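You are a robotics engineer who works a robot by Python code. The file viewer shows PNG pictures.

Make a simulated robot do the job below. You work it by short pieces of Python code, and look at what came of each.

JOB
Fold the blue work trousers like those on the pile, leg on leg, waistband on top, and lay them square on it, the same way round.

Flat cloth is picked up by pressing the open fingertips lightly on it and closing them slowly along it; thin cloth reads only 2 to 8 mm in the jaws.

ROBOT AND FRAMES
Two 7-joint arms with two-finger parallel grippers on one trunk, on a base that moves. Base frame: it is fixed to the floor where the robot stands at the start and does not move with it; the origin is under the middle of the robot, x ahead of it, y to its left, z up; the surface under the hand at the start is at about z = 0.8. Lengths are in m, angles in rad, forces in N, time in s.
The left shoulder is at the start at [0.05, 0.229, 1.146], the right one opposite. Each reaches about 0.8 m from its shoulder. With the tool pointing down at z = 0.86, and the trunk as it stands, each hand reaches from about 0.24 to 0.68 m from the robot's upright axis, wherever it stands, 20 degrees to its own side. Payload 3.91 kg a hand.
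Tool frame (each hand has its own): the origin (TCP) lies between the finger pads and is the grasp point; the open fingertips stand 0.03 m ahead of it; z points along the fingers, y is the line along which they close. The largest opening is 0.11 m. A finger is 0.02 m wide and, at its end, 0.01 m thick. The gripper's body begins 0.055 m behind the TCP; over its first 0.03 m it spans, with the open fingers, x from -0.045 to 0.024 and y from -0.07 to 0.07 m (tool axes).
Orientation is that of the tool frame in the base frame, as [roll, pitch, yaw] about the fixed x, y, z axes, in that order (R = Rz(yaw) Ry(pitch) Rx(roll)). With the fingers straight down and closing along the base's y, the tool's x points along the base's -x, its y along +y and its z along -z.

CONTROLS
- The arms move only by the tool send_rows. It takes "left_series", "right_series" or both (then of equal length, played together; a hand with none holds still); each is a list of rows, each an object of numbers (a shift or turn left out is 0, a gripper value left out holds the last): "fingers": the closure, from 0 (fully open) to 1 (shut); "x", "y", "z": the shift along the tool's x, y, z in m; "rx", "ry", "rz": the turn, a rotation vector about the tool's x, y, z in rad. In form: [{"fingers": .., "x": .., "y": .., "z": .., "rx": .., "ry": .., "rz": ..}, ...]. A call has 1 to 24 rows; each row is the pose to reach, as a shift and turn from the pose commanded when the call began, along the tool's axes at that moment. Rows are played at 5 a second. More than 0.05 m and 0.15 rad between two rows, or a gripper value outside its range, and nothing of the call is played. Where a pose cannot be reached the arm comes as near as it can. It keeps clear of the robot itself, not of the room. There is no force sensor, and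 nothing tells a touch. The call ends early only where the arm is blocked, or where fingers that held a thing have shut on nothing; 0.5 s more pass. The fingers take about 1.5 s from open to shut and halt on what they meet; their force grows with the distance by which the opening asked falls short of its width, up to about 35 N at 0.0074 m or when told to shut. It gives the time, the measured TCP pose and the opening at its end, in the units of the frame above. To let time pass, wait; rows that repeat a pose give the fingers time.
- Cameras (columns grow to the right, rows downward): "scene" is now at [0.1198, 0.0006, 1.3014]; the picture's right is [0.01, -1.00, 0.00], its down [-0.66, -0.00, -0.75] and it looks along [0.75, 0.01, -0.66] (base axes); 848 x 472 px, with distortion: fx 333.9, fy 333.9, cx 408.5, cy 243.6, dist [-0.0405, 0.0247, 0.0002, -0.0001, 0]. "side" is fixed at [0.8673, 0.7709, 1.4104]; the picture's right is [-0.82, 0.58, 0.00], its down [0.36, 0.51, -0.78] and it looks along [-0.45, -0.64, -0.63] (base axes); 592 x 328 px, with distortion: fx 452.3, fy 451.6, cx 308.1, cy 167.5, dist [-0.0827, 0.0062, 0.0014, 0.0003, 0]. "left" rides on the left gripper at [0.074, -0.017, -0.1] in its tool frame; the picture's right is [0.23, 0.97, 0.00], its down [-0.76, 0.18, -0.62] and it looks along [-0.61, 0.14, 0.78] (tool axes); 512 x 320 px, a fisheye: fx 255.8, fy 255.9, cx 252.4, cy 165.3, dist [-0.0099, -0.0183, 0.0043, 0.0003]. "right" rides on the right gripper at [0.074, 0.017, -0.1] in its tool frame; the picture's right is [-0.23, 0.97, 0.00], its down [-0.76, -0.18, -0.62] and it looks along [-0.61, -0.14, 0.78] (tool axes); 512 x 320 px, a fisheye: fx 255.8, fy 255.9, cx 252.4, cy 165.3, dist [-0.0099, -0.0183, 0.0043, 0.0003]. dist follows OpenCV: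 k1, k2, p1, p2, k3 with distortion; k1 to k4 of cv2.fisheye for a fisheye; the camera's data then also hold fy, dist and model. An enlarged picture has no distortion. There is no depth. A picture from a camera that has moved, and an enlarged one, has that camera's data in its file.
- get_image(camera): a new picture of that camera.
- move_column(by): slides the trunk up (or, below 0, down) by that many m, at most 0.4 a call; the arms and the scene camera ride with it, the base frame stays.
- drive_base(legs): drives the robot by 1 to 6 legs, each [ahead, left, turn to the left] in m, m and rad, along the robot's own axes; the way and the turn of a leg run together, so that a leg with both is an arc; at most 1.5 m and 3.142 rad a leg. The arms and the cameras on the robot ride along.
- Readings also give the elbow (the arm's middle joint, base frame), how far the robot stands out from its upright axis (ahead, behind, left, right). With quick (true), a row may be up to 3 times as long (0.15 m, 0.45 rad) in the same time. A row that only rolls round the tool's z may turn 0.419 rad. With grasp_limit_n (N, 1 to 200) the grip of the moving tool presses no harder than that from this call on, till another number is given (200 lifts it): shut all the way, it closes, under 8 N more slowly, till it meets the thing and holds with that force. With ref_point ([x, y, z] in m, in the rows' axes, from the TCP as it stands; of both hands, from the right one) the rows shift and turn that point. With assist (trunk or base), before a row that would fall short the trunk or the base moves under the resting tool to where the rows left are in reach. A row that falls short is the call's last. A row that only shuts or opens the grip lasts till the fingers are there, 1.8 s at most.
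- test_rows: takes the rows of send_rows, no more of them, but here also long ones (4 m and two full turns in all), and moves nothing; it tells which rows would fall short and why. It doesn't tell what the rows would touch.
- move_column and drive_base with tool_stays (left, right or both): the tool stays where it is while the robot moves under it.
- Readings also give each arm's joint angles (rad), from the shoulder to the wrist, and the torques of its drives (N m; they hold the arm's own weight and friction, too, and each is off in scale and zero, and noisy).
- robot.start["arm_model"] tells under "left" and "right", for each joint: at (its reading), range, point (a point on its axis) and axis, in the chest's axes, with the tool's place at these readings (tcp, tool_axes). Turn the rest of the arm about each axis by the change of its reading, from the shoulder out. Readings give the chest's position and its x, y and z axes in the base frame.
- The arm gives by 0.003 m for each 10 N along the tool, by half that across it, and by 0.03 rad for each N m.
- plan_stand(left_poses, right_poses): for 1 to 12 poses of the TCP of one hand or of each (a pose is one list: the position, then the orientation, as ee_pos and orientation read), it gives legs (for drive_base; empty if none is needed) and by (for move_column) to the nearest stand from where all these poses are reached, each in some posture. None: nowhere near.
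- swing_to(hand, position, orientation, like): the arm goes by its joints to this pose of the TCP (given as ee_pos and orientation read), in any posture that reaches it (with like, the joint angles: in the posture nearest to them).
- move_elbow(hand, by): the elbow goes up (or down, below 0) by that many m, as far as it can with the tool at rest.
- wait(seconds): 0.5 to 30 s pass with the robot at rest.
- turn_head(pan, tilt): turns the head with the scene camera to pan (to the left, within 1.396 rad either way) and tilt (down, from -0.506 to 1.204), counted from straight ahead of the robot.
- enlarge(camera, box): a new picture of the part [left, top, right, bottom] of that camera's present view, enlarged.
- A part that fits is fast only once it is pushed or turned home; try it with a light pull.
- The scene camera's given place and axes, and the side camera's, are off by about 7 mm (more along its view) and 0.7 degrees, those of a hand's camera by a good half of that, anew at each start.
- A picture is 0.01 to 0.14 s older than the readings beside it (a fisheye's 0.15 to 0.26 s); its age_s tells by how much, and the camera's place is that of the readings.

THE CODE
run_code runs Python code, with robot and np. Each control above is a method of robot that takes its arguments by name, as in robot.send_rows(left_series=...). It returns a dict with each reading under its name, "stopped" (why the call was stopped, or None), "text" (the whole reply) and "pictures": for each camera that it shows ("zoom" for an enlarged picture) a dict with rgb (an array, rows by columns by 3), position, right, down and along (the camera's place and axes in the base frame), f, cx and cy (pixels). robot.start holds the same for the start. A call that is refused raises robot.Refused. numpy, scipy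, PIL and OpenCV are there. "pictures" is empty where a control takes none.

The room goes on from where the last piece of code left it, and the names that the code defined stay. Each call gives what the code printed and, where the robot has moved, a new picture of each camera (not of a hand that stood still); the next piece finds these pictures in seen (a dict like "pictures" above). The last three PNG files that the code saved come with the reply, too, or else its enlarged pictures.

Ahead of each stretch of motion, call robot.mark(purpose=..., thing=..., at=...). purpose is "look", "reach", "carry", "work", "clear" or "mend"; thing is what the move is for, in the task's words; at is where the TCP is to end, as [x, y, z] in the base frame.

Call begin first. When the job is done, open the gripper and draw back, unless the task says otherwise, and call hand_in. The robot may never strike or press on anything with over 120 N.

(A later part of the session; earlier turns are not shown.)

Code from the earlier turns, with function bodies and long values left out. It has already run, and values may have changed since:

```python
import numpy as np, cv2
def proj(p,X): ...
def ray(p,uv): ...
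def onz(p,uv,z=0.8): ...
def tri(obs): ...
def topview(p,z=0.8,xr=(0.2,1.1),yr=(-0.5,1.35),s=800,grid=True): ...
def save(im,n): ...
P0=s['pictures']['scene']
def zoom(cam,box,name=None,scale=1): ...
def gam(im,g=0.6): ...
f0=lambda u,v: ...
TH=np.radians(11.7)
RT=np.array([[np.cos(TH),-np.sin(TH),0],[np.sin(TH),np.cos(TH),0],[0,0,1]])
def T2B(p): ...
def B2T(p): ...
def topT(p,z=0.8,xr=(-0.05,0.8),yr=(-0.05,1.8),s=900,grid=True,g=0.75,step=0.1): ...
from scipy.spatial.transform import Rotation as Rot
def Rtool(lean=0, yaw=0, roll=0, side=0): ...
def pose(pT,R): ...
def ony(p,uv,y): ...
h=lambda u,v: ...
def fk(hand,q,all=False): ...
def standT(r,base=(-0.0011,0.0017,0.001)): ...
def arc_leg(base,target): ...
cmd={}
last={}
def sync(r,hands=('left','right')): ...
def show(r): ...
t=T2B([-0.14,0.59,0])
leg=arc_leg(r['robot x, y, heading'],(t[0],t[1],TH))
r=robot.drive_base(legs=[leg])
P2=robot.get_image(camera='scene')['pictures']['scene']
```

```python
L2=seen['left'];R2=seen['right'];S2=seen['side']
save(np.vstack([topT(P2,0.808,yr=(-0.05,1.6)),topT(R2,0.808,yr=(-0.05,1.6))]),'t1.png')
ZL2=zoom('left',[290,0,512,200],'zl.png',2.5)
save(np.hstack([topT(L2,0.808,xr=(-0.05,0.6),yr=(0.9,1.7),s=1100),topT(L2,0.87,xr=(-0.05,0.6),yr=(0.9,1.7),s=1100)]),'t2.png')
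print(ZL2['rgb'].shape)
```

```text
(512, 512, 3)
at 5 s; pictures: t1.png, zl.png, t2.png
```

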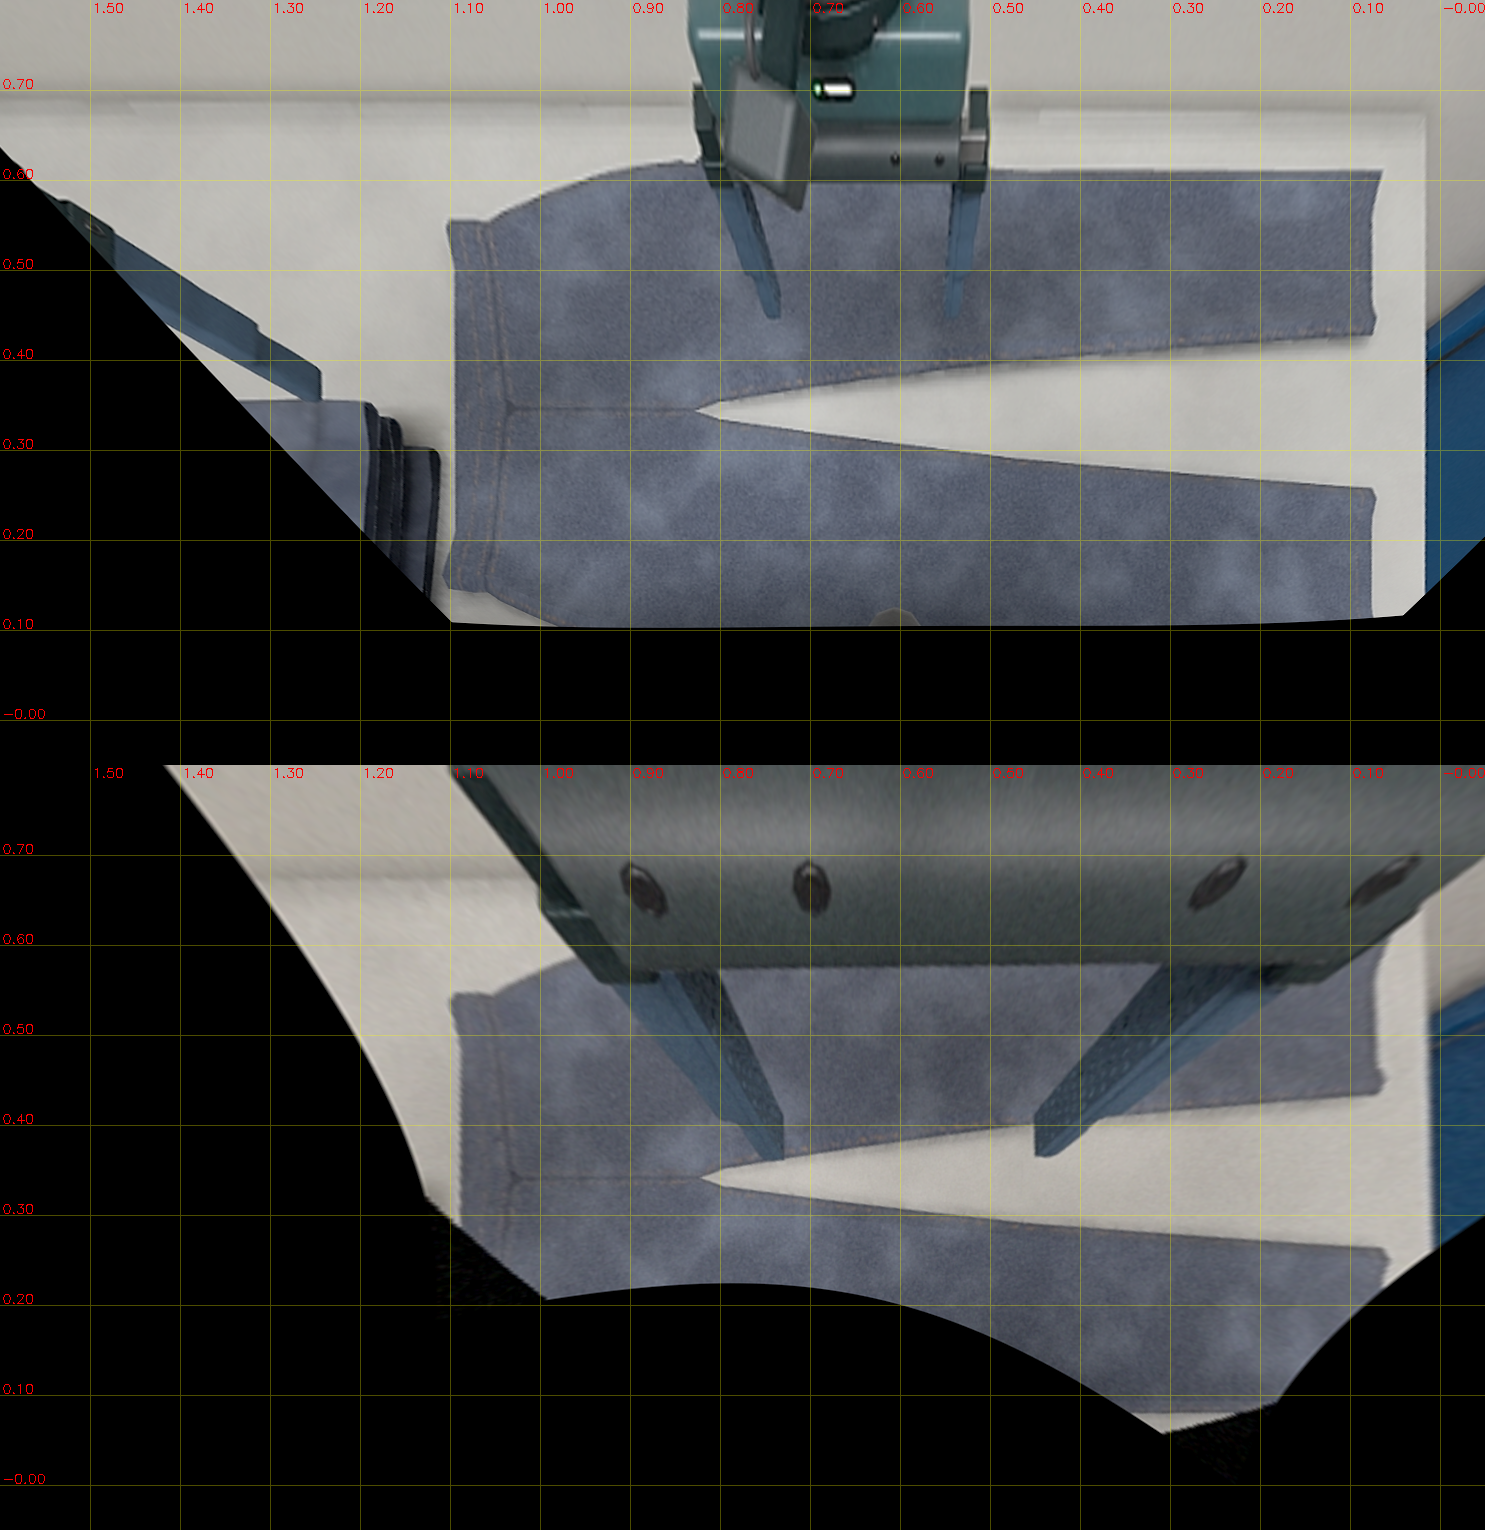

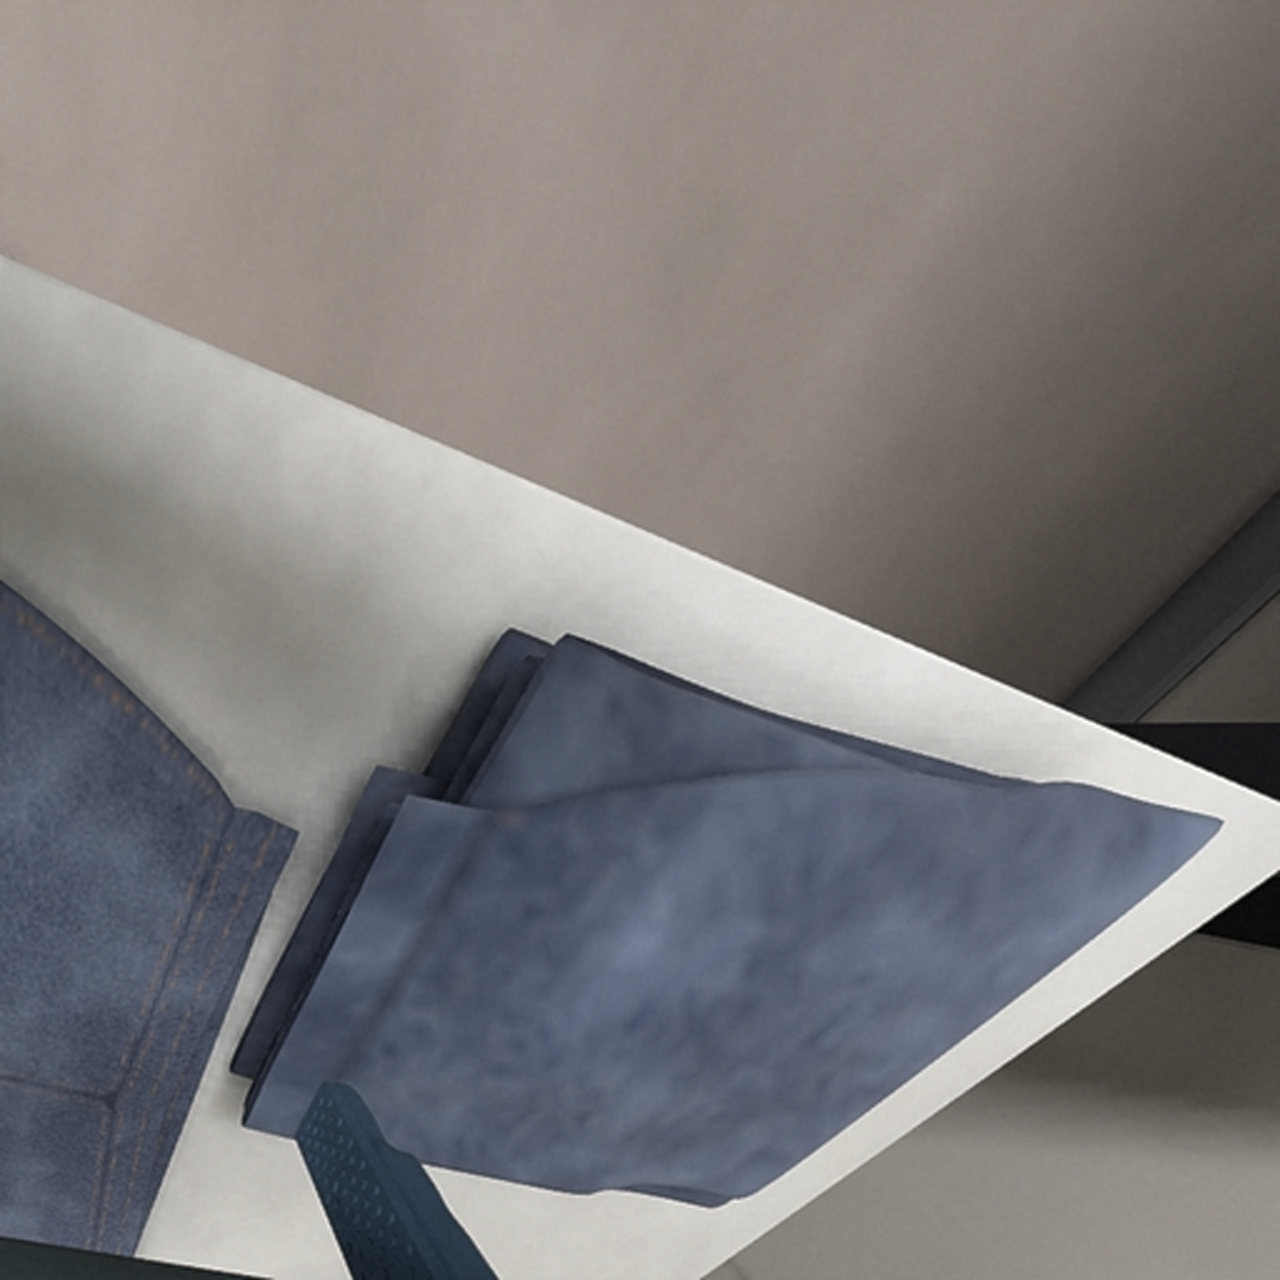

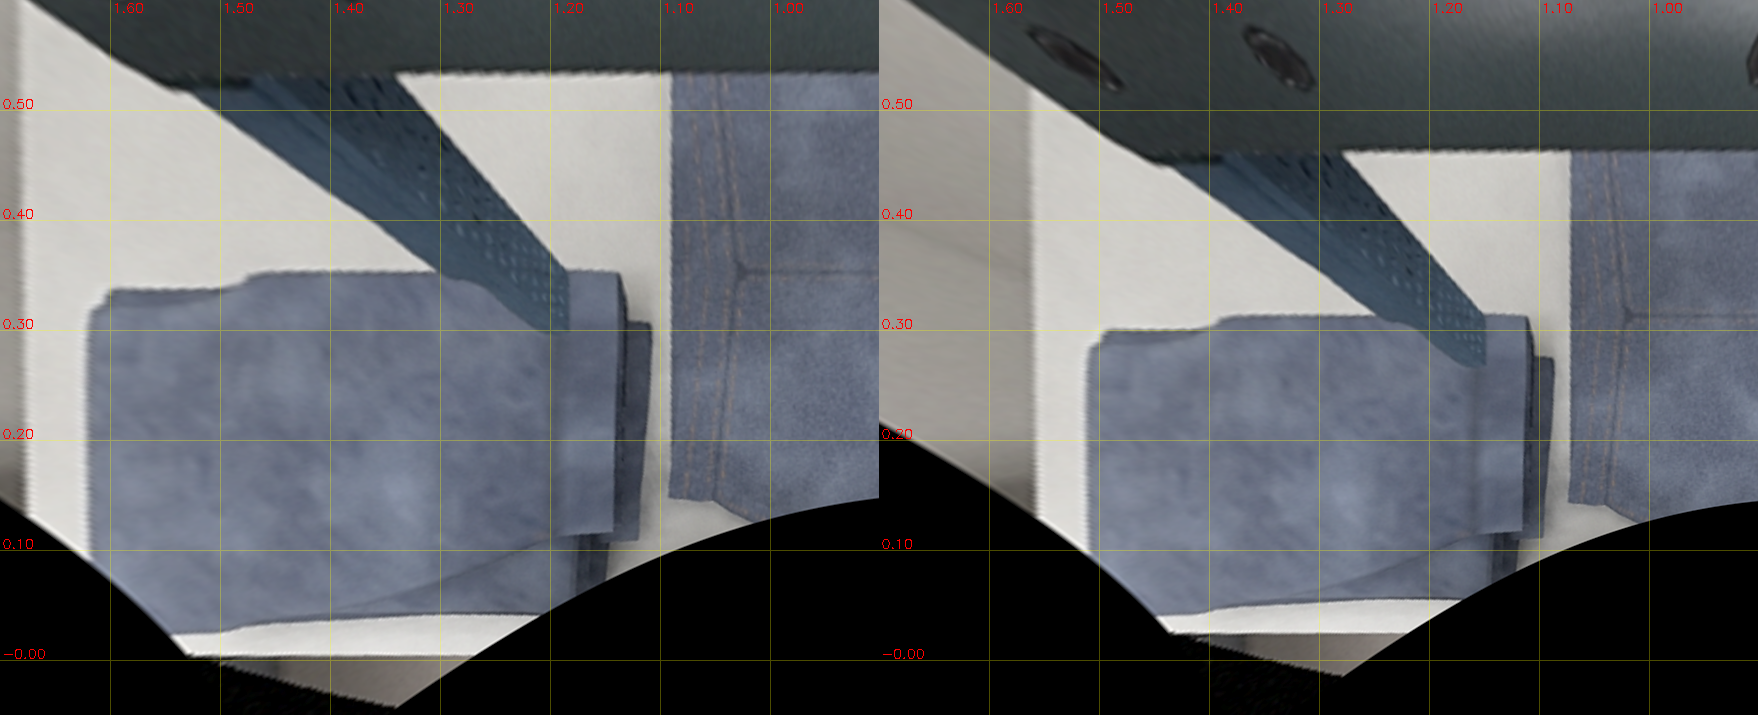

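```python
from scipy.interpolate import CubicSpline,PchipInterpolator
from scipy.spatial.transform import Slerp
def tipP(pT,R): return (T2B(pT)-R.apply([0,0,0.03]),R)
def fing(w): return float(np.clip(1-w/0.11,0,1))
fcmd={'left':0.,'right':0.}
def path(hd,wps,n,ease=True,ts=None,start=None,f0=None):
    """wps: list of (P_base,R,fingers|None); smooth path from the commanded pose, n rows"""
    st=start or cmd[hd]
    P=[st[0]]+[w[0] for w in wps];Rs=[st[1]]+[w[1] for w in wps];F=[fcmd[hd] if f0 is None else f0]
    for w in wps: F.append(F[-1] if len(w)<3 or w[2] is None else w[2])
    P=np.array(P)
    if ts is None:
        d=[max(np.linalg.norm(P[i+1]-P[i]),(Rs[i].inv()*Rs[i+1]).magnitude()/3,1e-4) for i in range(len(wps))]
        t=np.r_[0,np.cumsum(d)];t/=t[-1]
    else: t=np.r_[0,ts]
    u=np.arange(1,n+1)/n
    if ease: u=0.45*u+0.55*(0.5-0.5*np.cos(np.pi*u))
    u=np.clip(u,0,1)
    pp=B2T(P);pp=T2B(PchipInterpolator(t,pp)(u));rr=Slerp(t,Rot.concatenate(Rs))(u);ff=np.interp(u,t,F)
    return [(pp[i],rr[i],float(ff[i])) for i in range(n)]
def rows(hd,pl,start=None):
    P0_,R0_=start or cmd[hd];out=[]
    for P,R,f in pl:
        d=R0_.inv().apply(P-P0_);rv=(R0_.inv()*R).as_rotvec()
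        out.append(dict(fingers=float(np.clip(f,0,1)),x=float(d[0]),y=float(d[1]),z=float(d[2]),rx=float(rv[0]),ry=float(rv[1]),rz=float(rv[2])))
    return out
def steps(hd,pl):
    P=[cmd[hd][0]]+[p[0] for p in pl];R=[cmd[hd][1]]+[p[1] for p in pl]
    return round(max(np.linalg.norm(P[i+1]-P[i]) for i in range(len(pl))),4),round(max((R[i].inv()*R[i+1]).magnitude() for i in range(len(pl))),3)
def test(**pls):
    print({h_:steps(h_,p) for h_,p in pls.items()})
    r=robot.test_rows(**{h_+'_series':rows(h_,p) for h_,p in pls.items()});print(r['text']);return r
def go(left=None,right=None,quiet=False,**kw):
    pls={k:v for k,v in(('left',left),('right',right)) if v is not None}
    r=robot.send_rows(**{h_+'_series':rows(h_,p) for h_,p in pls.items()},**kw)
    for h_,p in pls.items(): cmd[h_]=(p[-1][0],p[-1][1]);fcmd[h_]=p[-1][2]
    if r['stopped']: print('STOPPED',r['stopped']);sync(r,pls.keys())
    if not quiet: show(r)
    last.update(r)
    for h_ in pls: print('  err',h_,((np.array(r[h_+'_ee_pos'])-cmd[h_][0])@RT*1000).round(1),'rot',(cmd[h_][1].inv()*Rot.from_euler('xyz',r[h_+'_orientation'])).as_rotvec().round(3))
    return r
robot.mark(purpose="reach",thing="far leg of the blue work trousers",at=list(map(float,T2B([0.55,1.0,0.83]))))
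r=robot.move_column(by=-0.1);show(r);sync(r)
RL=Rtool(35,0);RR=Rtool(38,-6)
gL=np.array([0.563,1.0]);gR=np.array([0.582,0.16])
pl=path('left',[(*tipP([0.45,1.0,0.90],Rtool(25)),fing(0.08)),(*tipP([*gL,0.835],RL),fing(0.065))],18)
pr=path('right',[(*tipP([0.48,0.30,0.89],Rtool(26,-4)),fing(0.08)),(*tipP([*gR,0.835],RR),fing(0.065))],18)
test(left=pl,right=pr)
test(left=pl+[(*tipP([*gL,0.80],RL),0.5)],right=pr+[(*tipP([*gR,0.80],RR),0.5)]);
```

```text
t 7.1 stopped None base T [-0.14   0.584] 0.33 chest z 1.0452
  left tcp [0.1973 1.0013 0.9694] tip [0.1975 1.0013 0.9394] w 0.11 elbow [-0.063  1.124  1.068] q [2.681, 1.511, -2.325, 2.021, 1.775, -1.857, 0.518] tau [5.27, -8.62, 5.02, -0.55, -0.08, 0.09, 0.02]
  right tcp [0.2777 0.6175 0.9334] tip [0.2776 0.6176 0.9034] w 0.11 elbow [0.215 0.323 1.119] q [1.813, 0.18, -1.607, 1.602, -1.33, 1.569, -1.731] tau [13.87, -0.17, 6.38, -0.63, -0.04, -0.09, 0.11]
{'left': (np.float64(0.0264), 0.048), 'right': (np.float64(0.0394), 0.05)}
every row is in reach
{'left': (np.float64(0.035), 0.048), 'right': (np.float64(0.0394), 0.05)}
every row is in reach
at 7 s; pictures: scene, right, left, side
```

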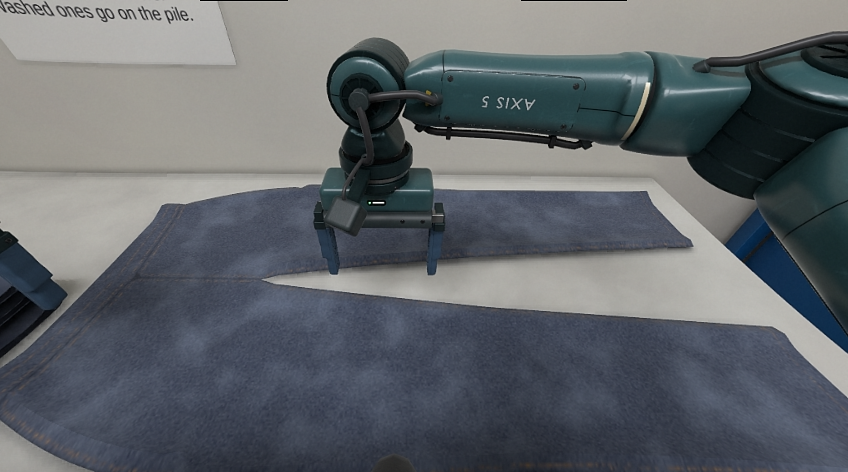

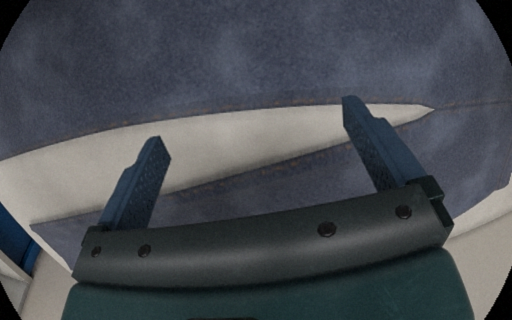

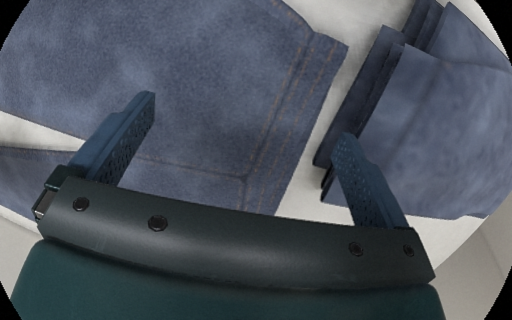

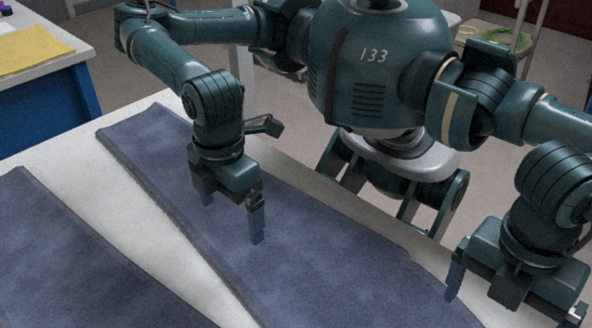

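```python
P3=seen['scene'];L3=seen['left'];R3=seen['right'];S3=seen['side']
r=go(pl,pr)
```

```text
t 11.2 stopped None base T [-0.14   0.584] 0.33 chest z 1.0464
  left tcp [0.5464 0.9996 0.8586] tip [0.5635 0.9994 0.834 ] w 0.0664 elbow [0.144 1.021 1.073] q [1.719, 0.775, -2.012, 0.969, 1.749, -0.756, 0.185] tau [14.44, -1.76, 4.79, -1.74, -0.02, 0.42, 0.05]
  right tcp [0.5636 0.1622 0.8579] tip [0.5819 0.1603 0.8342] w 0.0659 elbow [0.149 0.154 1.039] q [1.546, 0.785, -1.677, 0.918, -1.707, 0.824, -2.819] tau [16.59, -0.25, 5.48, -0.17, -0.16, -0.58, 0.13]
  err left [ 0.6 -0.4 -1. ] rot [0.006 0.004 0.003]
  err right [-0.   0.2 -0.7] rot [-0.     0.002 -0.002]
at 11 s; pictures: scene, right, left, side
```

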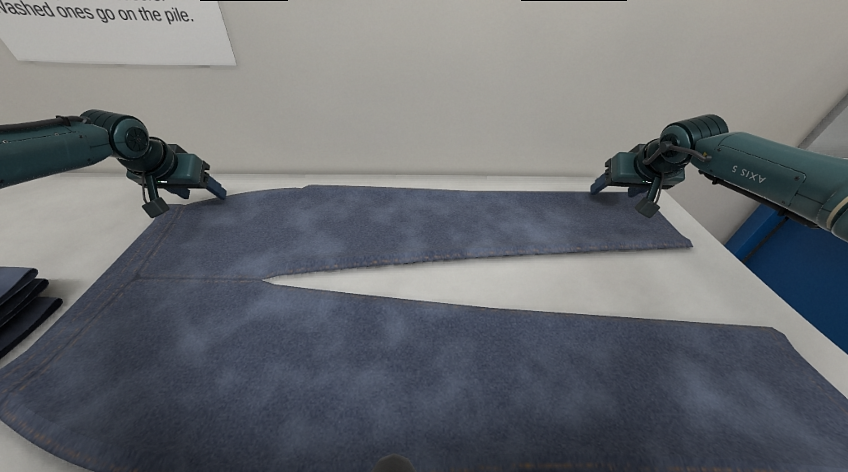

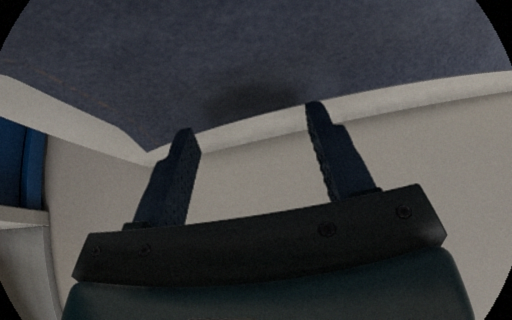

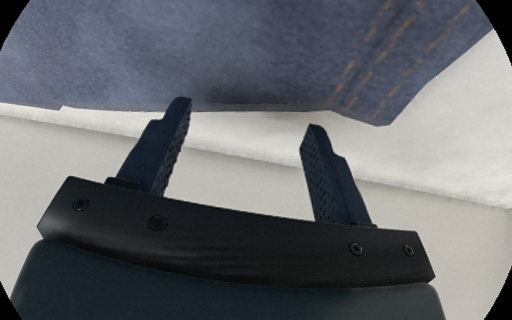

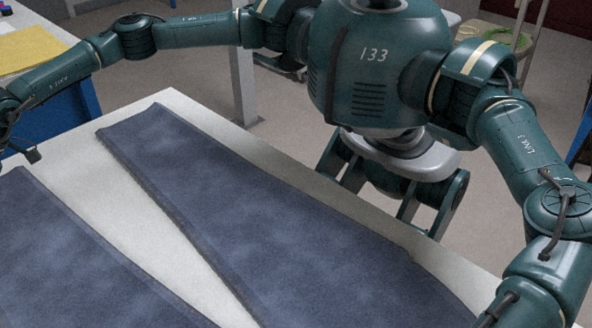

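```python
P4=seen['scene'];L4=seen['left'];R4=seen['right'];S4=seen['side']
def mark_top(im,pts,xr,yr,s,col=(255,0,0)):
    for x,y in pts: cv2.circle(im,(int((yr[1]-y)*s),int((xr[1]-x)*s)),4,col,-1)
    return im
xr=(0.42,0.72);a=topT(L4,0.813,xr,(0.82,1.15),2400,step=0.05);b=topT(R4,0.813,xr,(0.0,0.33),2400,step=0.05)
mark_top(a,[(0.557,1.037),(0.557,0.963)],xr,(0.82,1.15),2400);mark_top(b,[(0.58,0.197),(0.572,0.123)],xr,(0,0.33),2400)
c=topT(P4,0.813,xr,(0.82,1.15),2400,step=0.05);d=topT(P4,0.813,xr,(0.0,0.33),2400,step=0.05)
save(np.vstack([np.hstack([a,b]),np.hstack([c,d])]),'t1.png')
print(B2T(tri([(L4,(389,125)),(P2,(182,240)),(P0,(100,202))])[0]))
print(B2T(tri([(R4,(146,152)),(P2,(626,227)),(P0,(465.5,155.5))])[0]))
```

```text
[0.56583134 1.11400812 0.80097143]
[0.59347952 0.07341753 0.82106735]
at 11 s; pictures: t1.png
```

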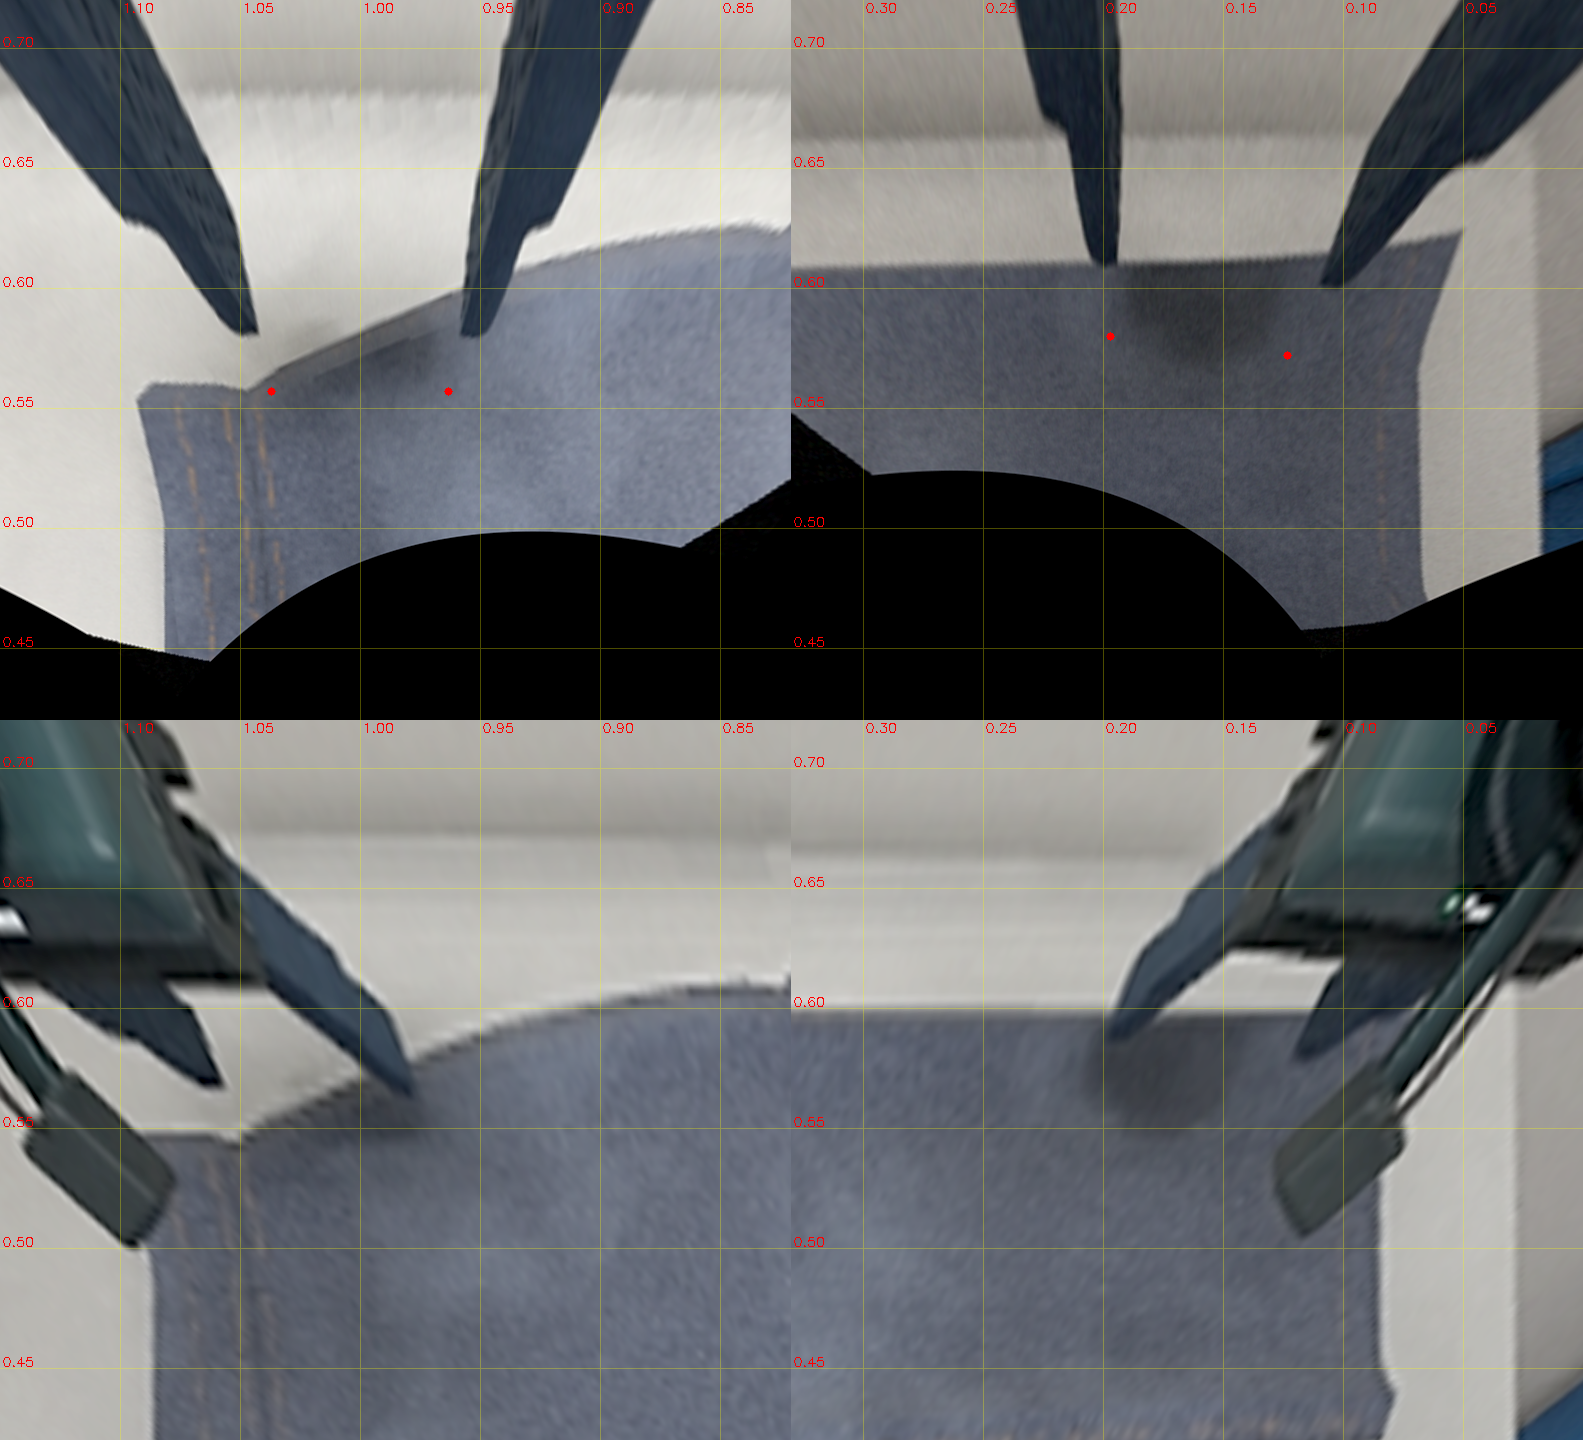

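```python
def force(hd,r,r0):
    q=np.array(r[hd+'_joint angles']);P,R_,pts,axs=fk(hd,q,True);tip=P+R_[:,2]*0.03
    J=np.cross(axs,tip-pts)
    dt=np.array(r[hd+'_joint torques'])-np.array(r0[hd+'_joint torques'])
    F=np.linalg.lstsq(J,dt,rcond=None)[0]
    C=np.array(r['chest axes']).T
    return ((C@F)@RT).round(1)
RL=Rtool(35,18);gL=np.array([0.560,0.993])
pl=path('left',[(*tipP([*gL,0.822],RL),None),(*tipP([*gL,0.812],RL),None)],7)
pr=path('right',[(*tipP([*gR,0.812],RR),None)],7)
print(steps('left',pl))
r0=go(pl,pr)
r=go(path('left',[(*tipP([*gL,0.807],RL),None)],1),path('right',[(*tipP([*gR,0.807],RR),None)],1))
print(force('left',r,r0),force('right',r,r0))
```

```text
(np.float64(0.0101), 0.064)
t 13.2 stopped None base T [-0.14   0.584] 0.33 chest z 1.0464
  left tcp [0.5436 0.9874 0.837 ] tip [0.5601 0.9926 0.8125] w 0.0649 elbow [0.156 1.005 1.079] q [1.747, 0.703, -2.142, 1.047, 1.482, -0.766, 0.801] tau [13.45, -1.79, 4.34, -2.5, -0.18, 0.11, -0.04]
  right tcp [0.5635 0.1623 0.835 ] tip [0.5819 0.1604 0.8114] w 0.0659 elbow [0.151 0.156 1.029] q [1.504, 0.777, -1.681, 0.902, -1.714, 0.78, -2.813] tau [16.31, -0.49, 5.62, 0.09, -0.08, -0.39, 0.01]
  err left [-0.  -0.3  0.4] rot [ 0.003 -0.002  0.001]
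  err right [-0.1  0.4 -0.6] rot [-0.    -0.001 -0.002]
t 15.1 stopped None base T [-0.14   0.584] 0.33 chest z 1.0464
  left tcp [0.5437 0.9875 0.8362] tip [0.5603 0.9926 0.8117] w 0.0649 elbow [0.156 1.005 1.078] q [1.742, 0.705, -2.138, 1.045, 1.478, -0.759, 0.803] tau [9.83, -1.44, 2.28, -1.4, 0.03, -0.13, -0.01]
  right tcp [0.5629 0.1619 0.8318] tip [0.5814 0.1601 0.8082] w 0.0643 elbow [0.151 0.156 1.027] q [1.496, 0.777, -1.677, 0.901, -1.712, 0.768, -2.813] tau [14.4, -0.04, 4.66, 0.58, -0.09, -0.13, 0.09]
  err left [ 0.1 -0.2  4.6] rot [ 0.006 -0.007 -0.   ]
  err right [-0.7 -0.   1.2] rot [-0.005 -0.004 -0.   ]
[-0.1  0.2 -5.8] [-2.   0.2 -2.1]
at 15 s; pictures: scene, right, left, side
```

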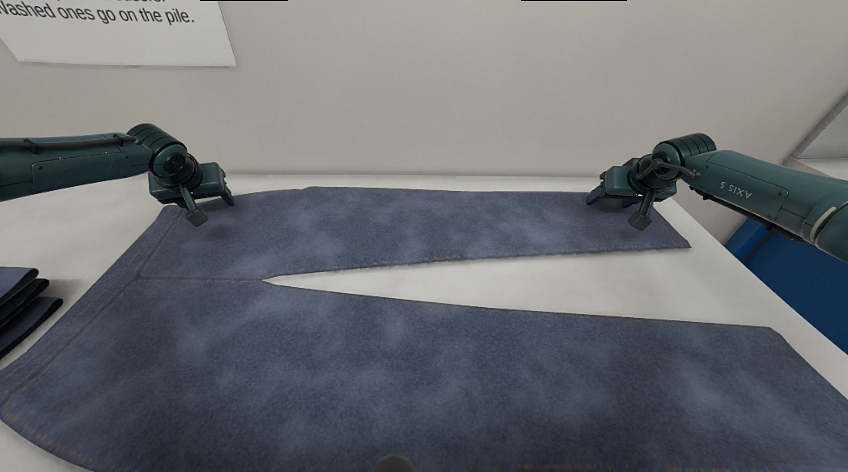

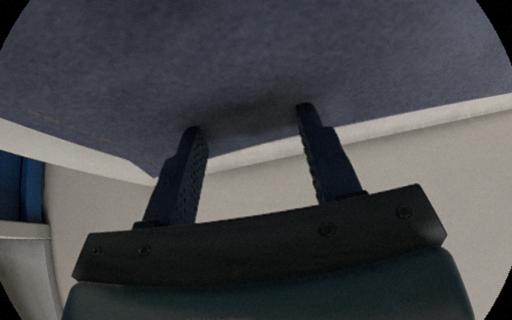

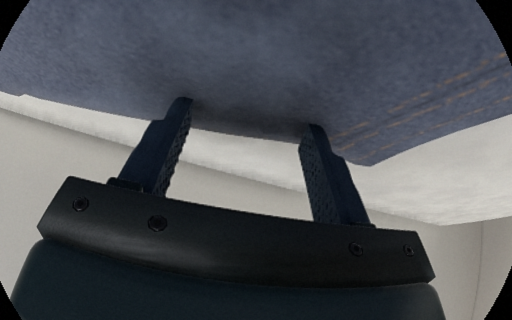

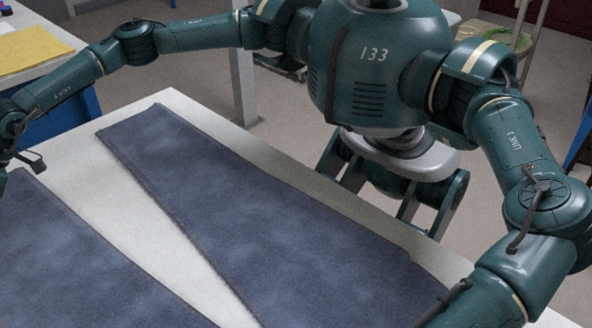

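```python
robot.mark(purpose="work",thing="far leg of the blue work trousers: pinch its outer edge",at=list(map(float,cmd['left'][0])))
dl=np.array([np.sin(np.radians(18)),-np.cos(np.radians(18))])*0.022
dr=np.array([np.sin(np.radians(6)),np.cos(np.radians(6))])*0.022
gL2=gL+dl;gR2=gR+dr*np.array([0.3,1])
pl=path('left',[(*tipP([*gL,0.8075],RL),None),(*tipP([*gL2,0.8075],RL),1.0)],13,ease=False,ts=[0.08,1])
pr=path('right',[(*tipP([*gR,0.8045],RR),None),(*tipP([*gR2,0.8045],RR),1.0)],13,ease=False,ts=[0.08,1])
pl+=pl[-1:];pr+=pr[-1:]
r=go(pl,pr)
print(force('left',r,r0),force('right',r,r0))
```

```text
t 18.8 stopped None base T [-0.14   0.584] 0.33 chest z 1.0464
  left tcp [0.5495 0.9681 0.8369] tip [0.566  0.9736 0.8124] w 0.008 elbow [0.165 0.993 1.078] q [1.735, 0.658, -2.133, 1.035, 1.452, -0.782, 0.852] tau [9.78, -3.07, 3.22, -0.59, 0.48, 0.12, 0.06]
  right tcp [0.564  0.1835 0.8321] tip [0.5826 0.1817 0.8086] w 0.0069 elbow [0.153 0.159 1.028] q [1.504, 0.763, -1.695, 0.948, -1.765, 0.775, -2.726] tau [11.83, -1.44, 4.41, 0.51, 0.28, 0.06, 0.14]
  err left [-0.9  1.3  4.8] rot [-0.006 -0.007 -0.   ]
  err right [-0.3 -0.3  4. ] rot [-0.005 -0.006 -0.002]
[ 0.5 -2.3 -5.9] [ 2.7  0.7 -7.2]
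at 19 s; pictures: scene, right, left, side
```

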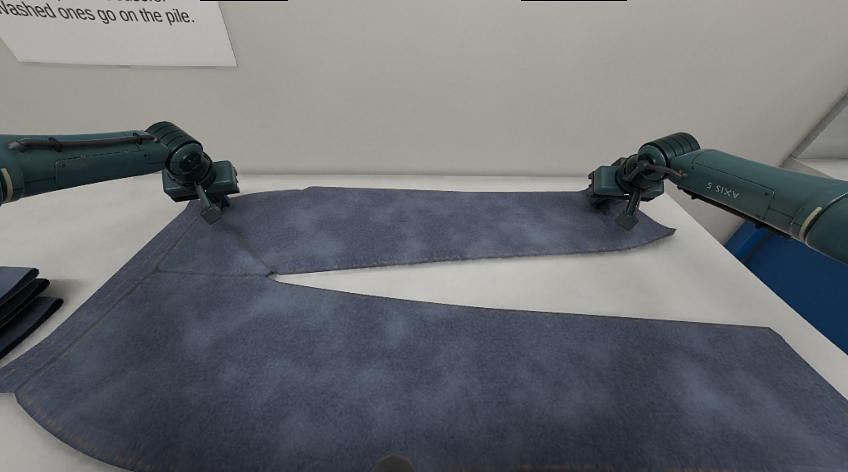

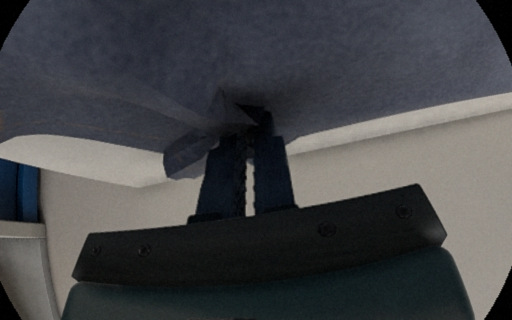

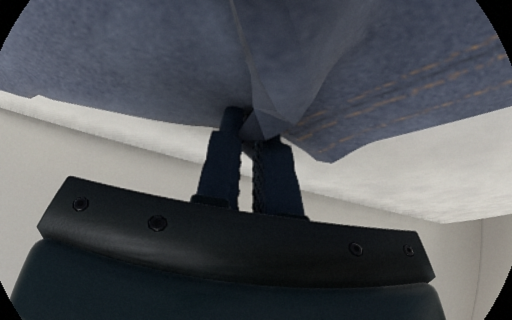

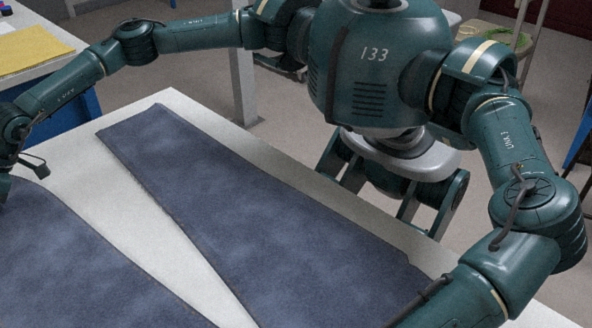

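```python
P5=seen['scene'];S5=seen['side']
save(np.vstack([topT(P4,0.808,yr=(-0.05,1.3),s=1100,xr=(0,0.72)),topT(P5,0.808,yr=(-0.05,1.3),s=1100,xr=(0,0.72))]),'t1.png')
a=zoom('scene',[100,140,320,300]);b=zoom('scene',[540,140,740,280])
save(np.vstack([gam(a['rgb']),gam(b['rgb'])]),'z.png')
```

```text
at 19 s; pictures: t1.png, z.png
```

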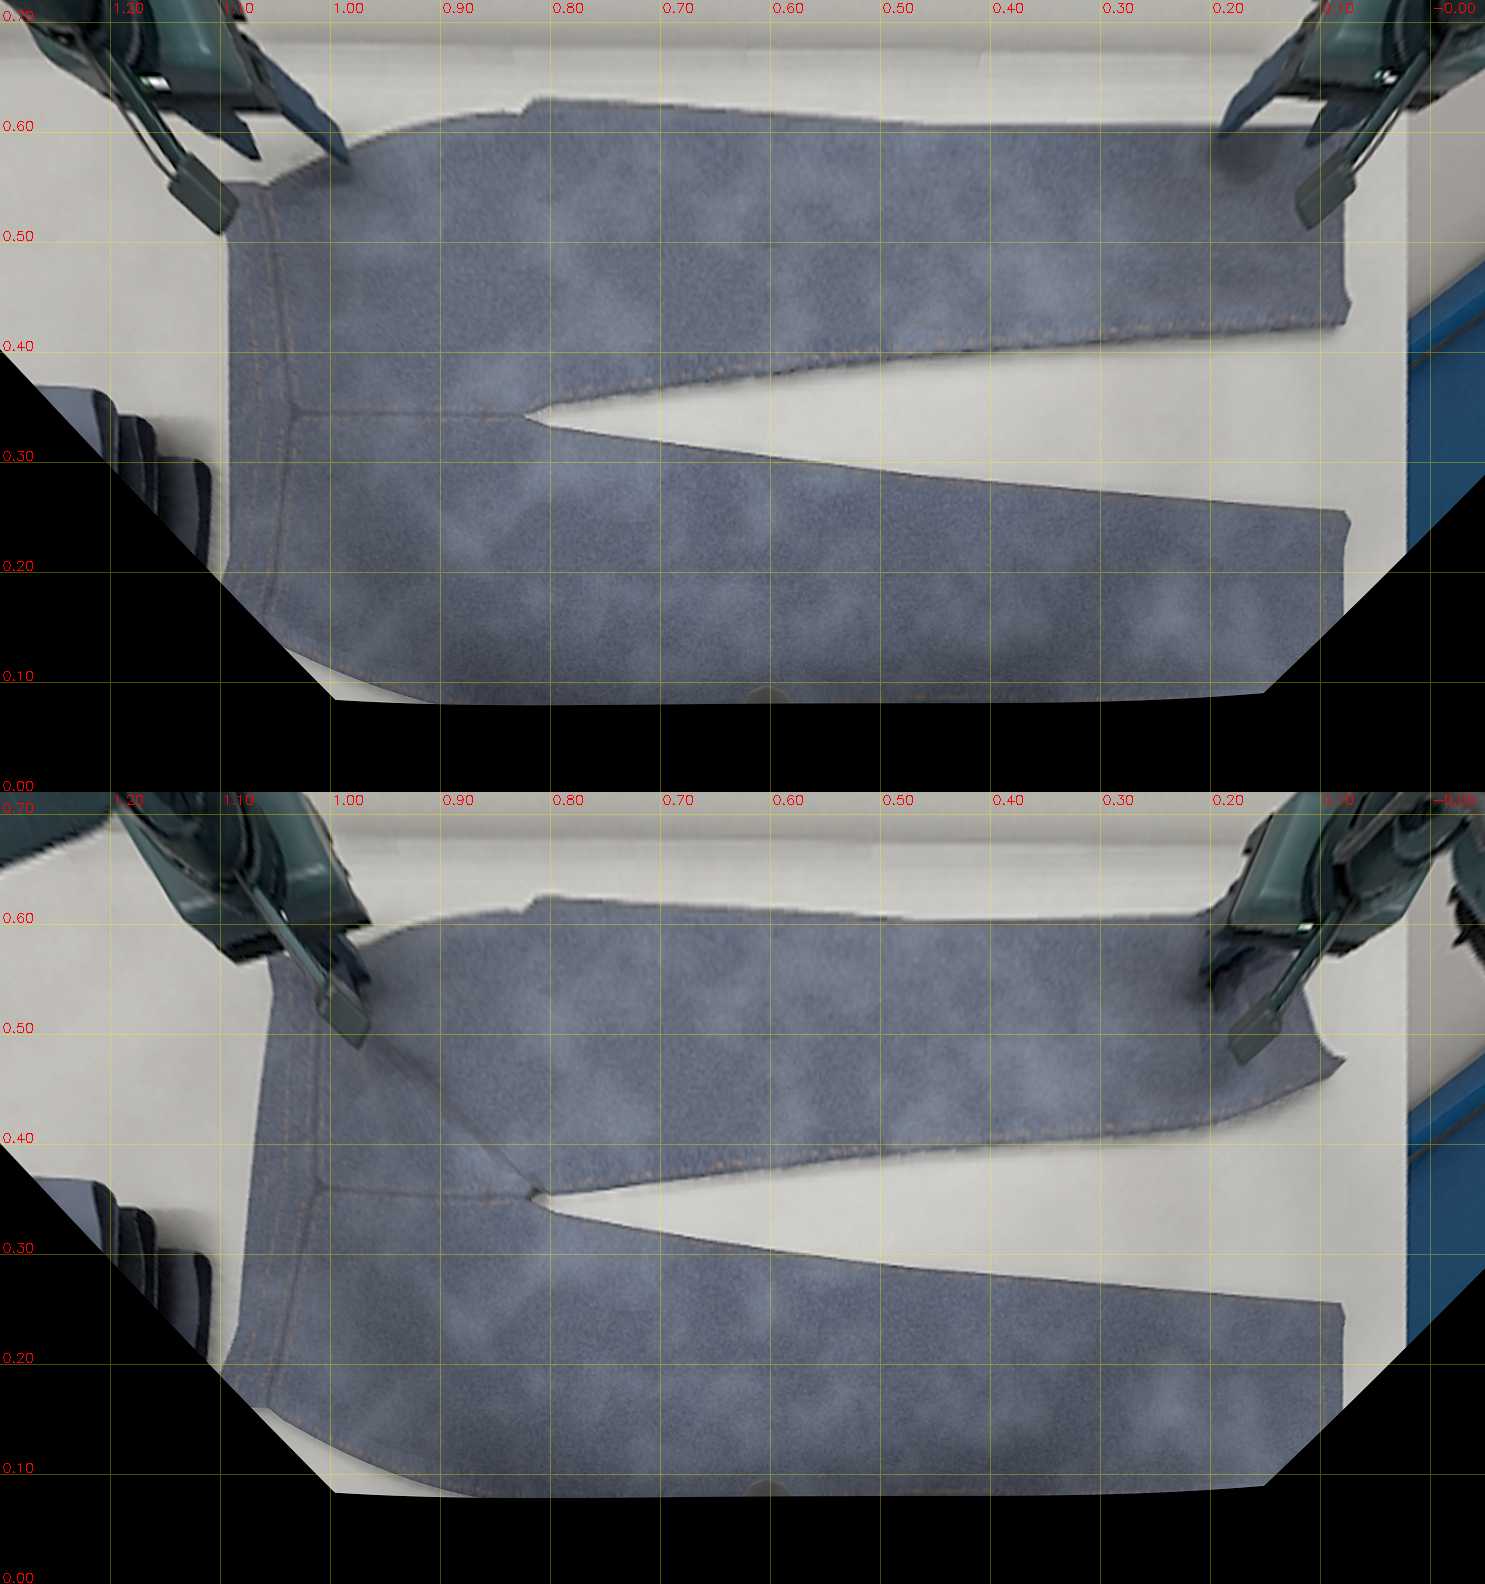

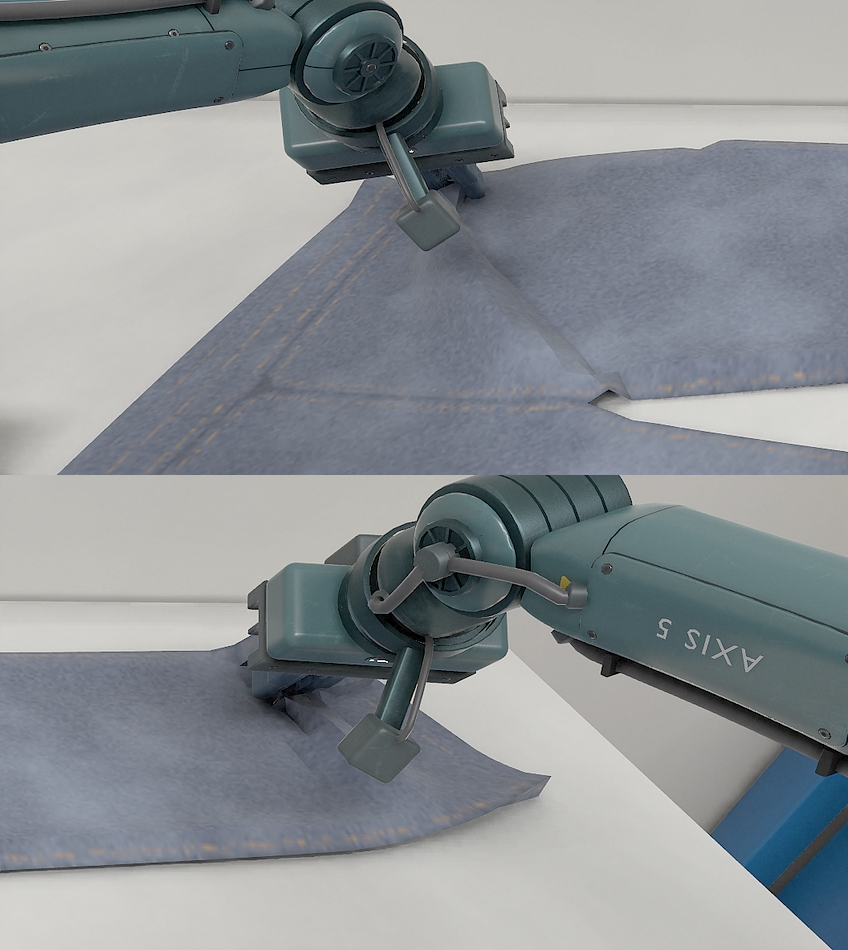

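```python
robot.mark(purpose="work",thing="fold the trousers leg on leg",at=list(map(float,T2B([0.10,0.975,0.85]))))
pl=path('left',[(*tipP([0.556,0.974,0.86],Rtool(38,16)),1),(*tipP([0.515,0.976,0.93],Rtool(45,12)),1),(*tipP([0.46,0.978,0.975],Rtool(52,6)),1)],12)
pr=path('right',[(*tipP([0.572,0.182,0.865],Rtool(41,-5)),1),(*tipP([0.53,0.182,0.945],Rtool(47,-3)),1),(*tipP([0.47,0.182,0.995],Rtool(53,0)),1)],12)
test(left=pl,right=pr)
r=go(pl,pr)
```

```text
{'left': (np.float64(0.023), 0.044), 'right': (np.float64(0.0256), 0.032)}
every row is in reach
t 21.8 stopped None base T [-0.14   0.584] 0.33 chest z 1.046
  left tcp [0.4361 0.9745 0.9924] tip [0.4595 0.977  0.9738] w 0.0044 elbow [0.022 1.1   1.111] q [2.176, 1.201, -2.107, 1.817, 1.114, -0.887, 0.909] tau [10.05, -5.02, 6.74, -2.47, -0.78, 0.31, 0.04]
  right tcp [0.446  0.1827 1.0128] tip [0.4699 0.1828 0.9946] w 0.0055 elbow [0.022 0.067 1.073] q [1.827, 1.278, -1.623, 1.73, -1.92, 0.934, -2.564] tau [10.98, -3.23, 7.87, -1.07, -0.65, -0.53, 0.01]
  err left [-0.4 -1.  -1.1] rot [-0.001  0.004 -0.004]
  err right [-0.   0.7 -0.3] rot [-0.006  0.005 -0.   ]
at 22 s; pictures: scene, right, left, side
```

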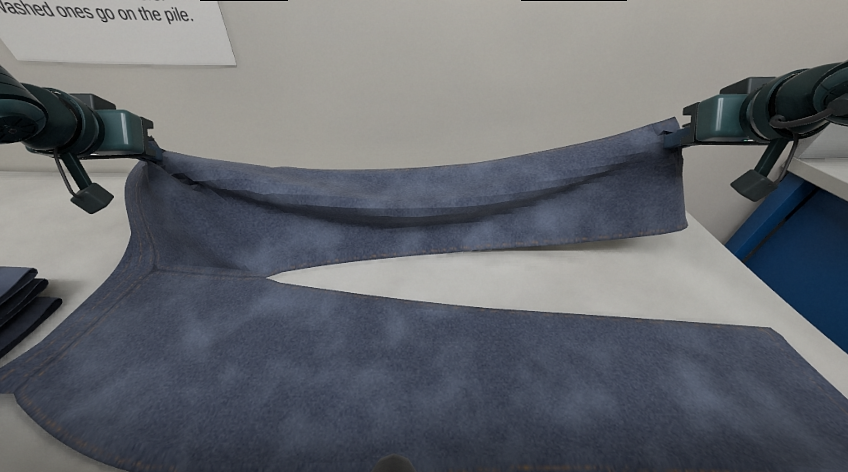

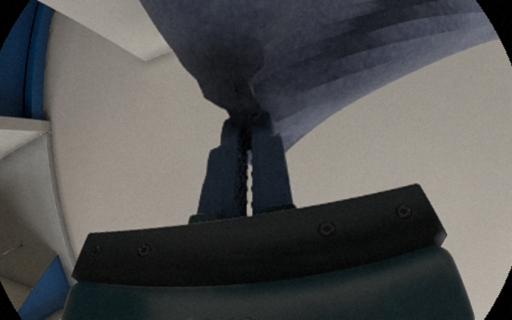

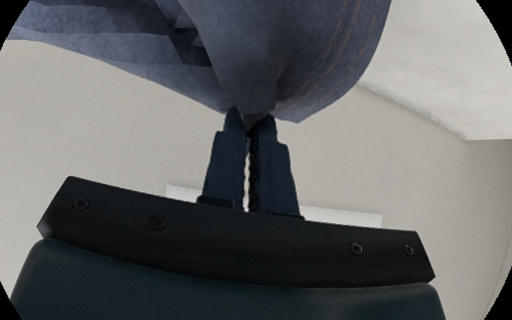

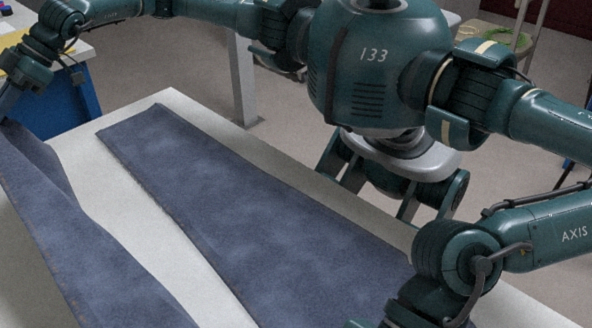

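```python
a=zoom('scene',[80,110,380,300]);b=zoom('scene',[480,90,760,270])
c=zoom('left',[150,20,380,180]);d=zoom('right',[130,20,360,180])
save(np.vstack([gam(a['rgb']),gam(b['rgb'])]),'z.png');save(cv2.resize(np.hstack([gam(c['rgb']),gam(d['rgb'])]),None,fx=1.5,fy=1.5),'z2.png')
```

```text
at 25 s; pictures: z.png, z2.png
```

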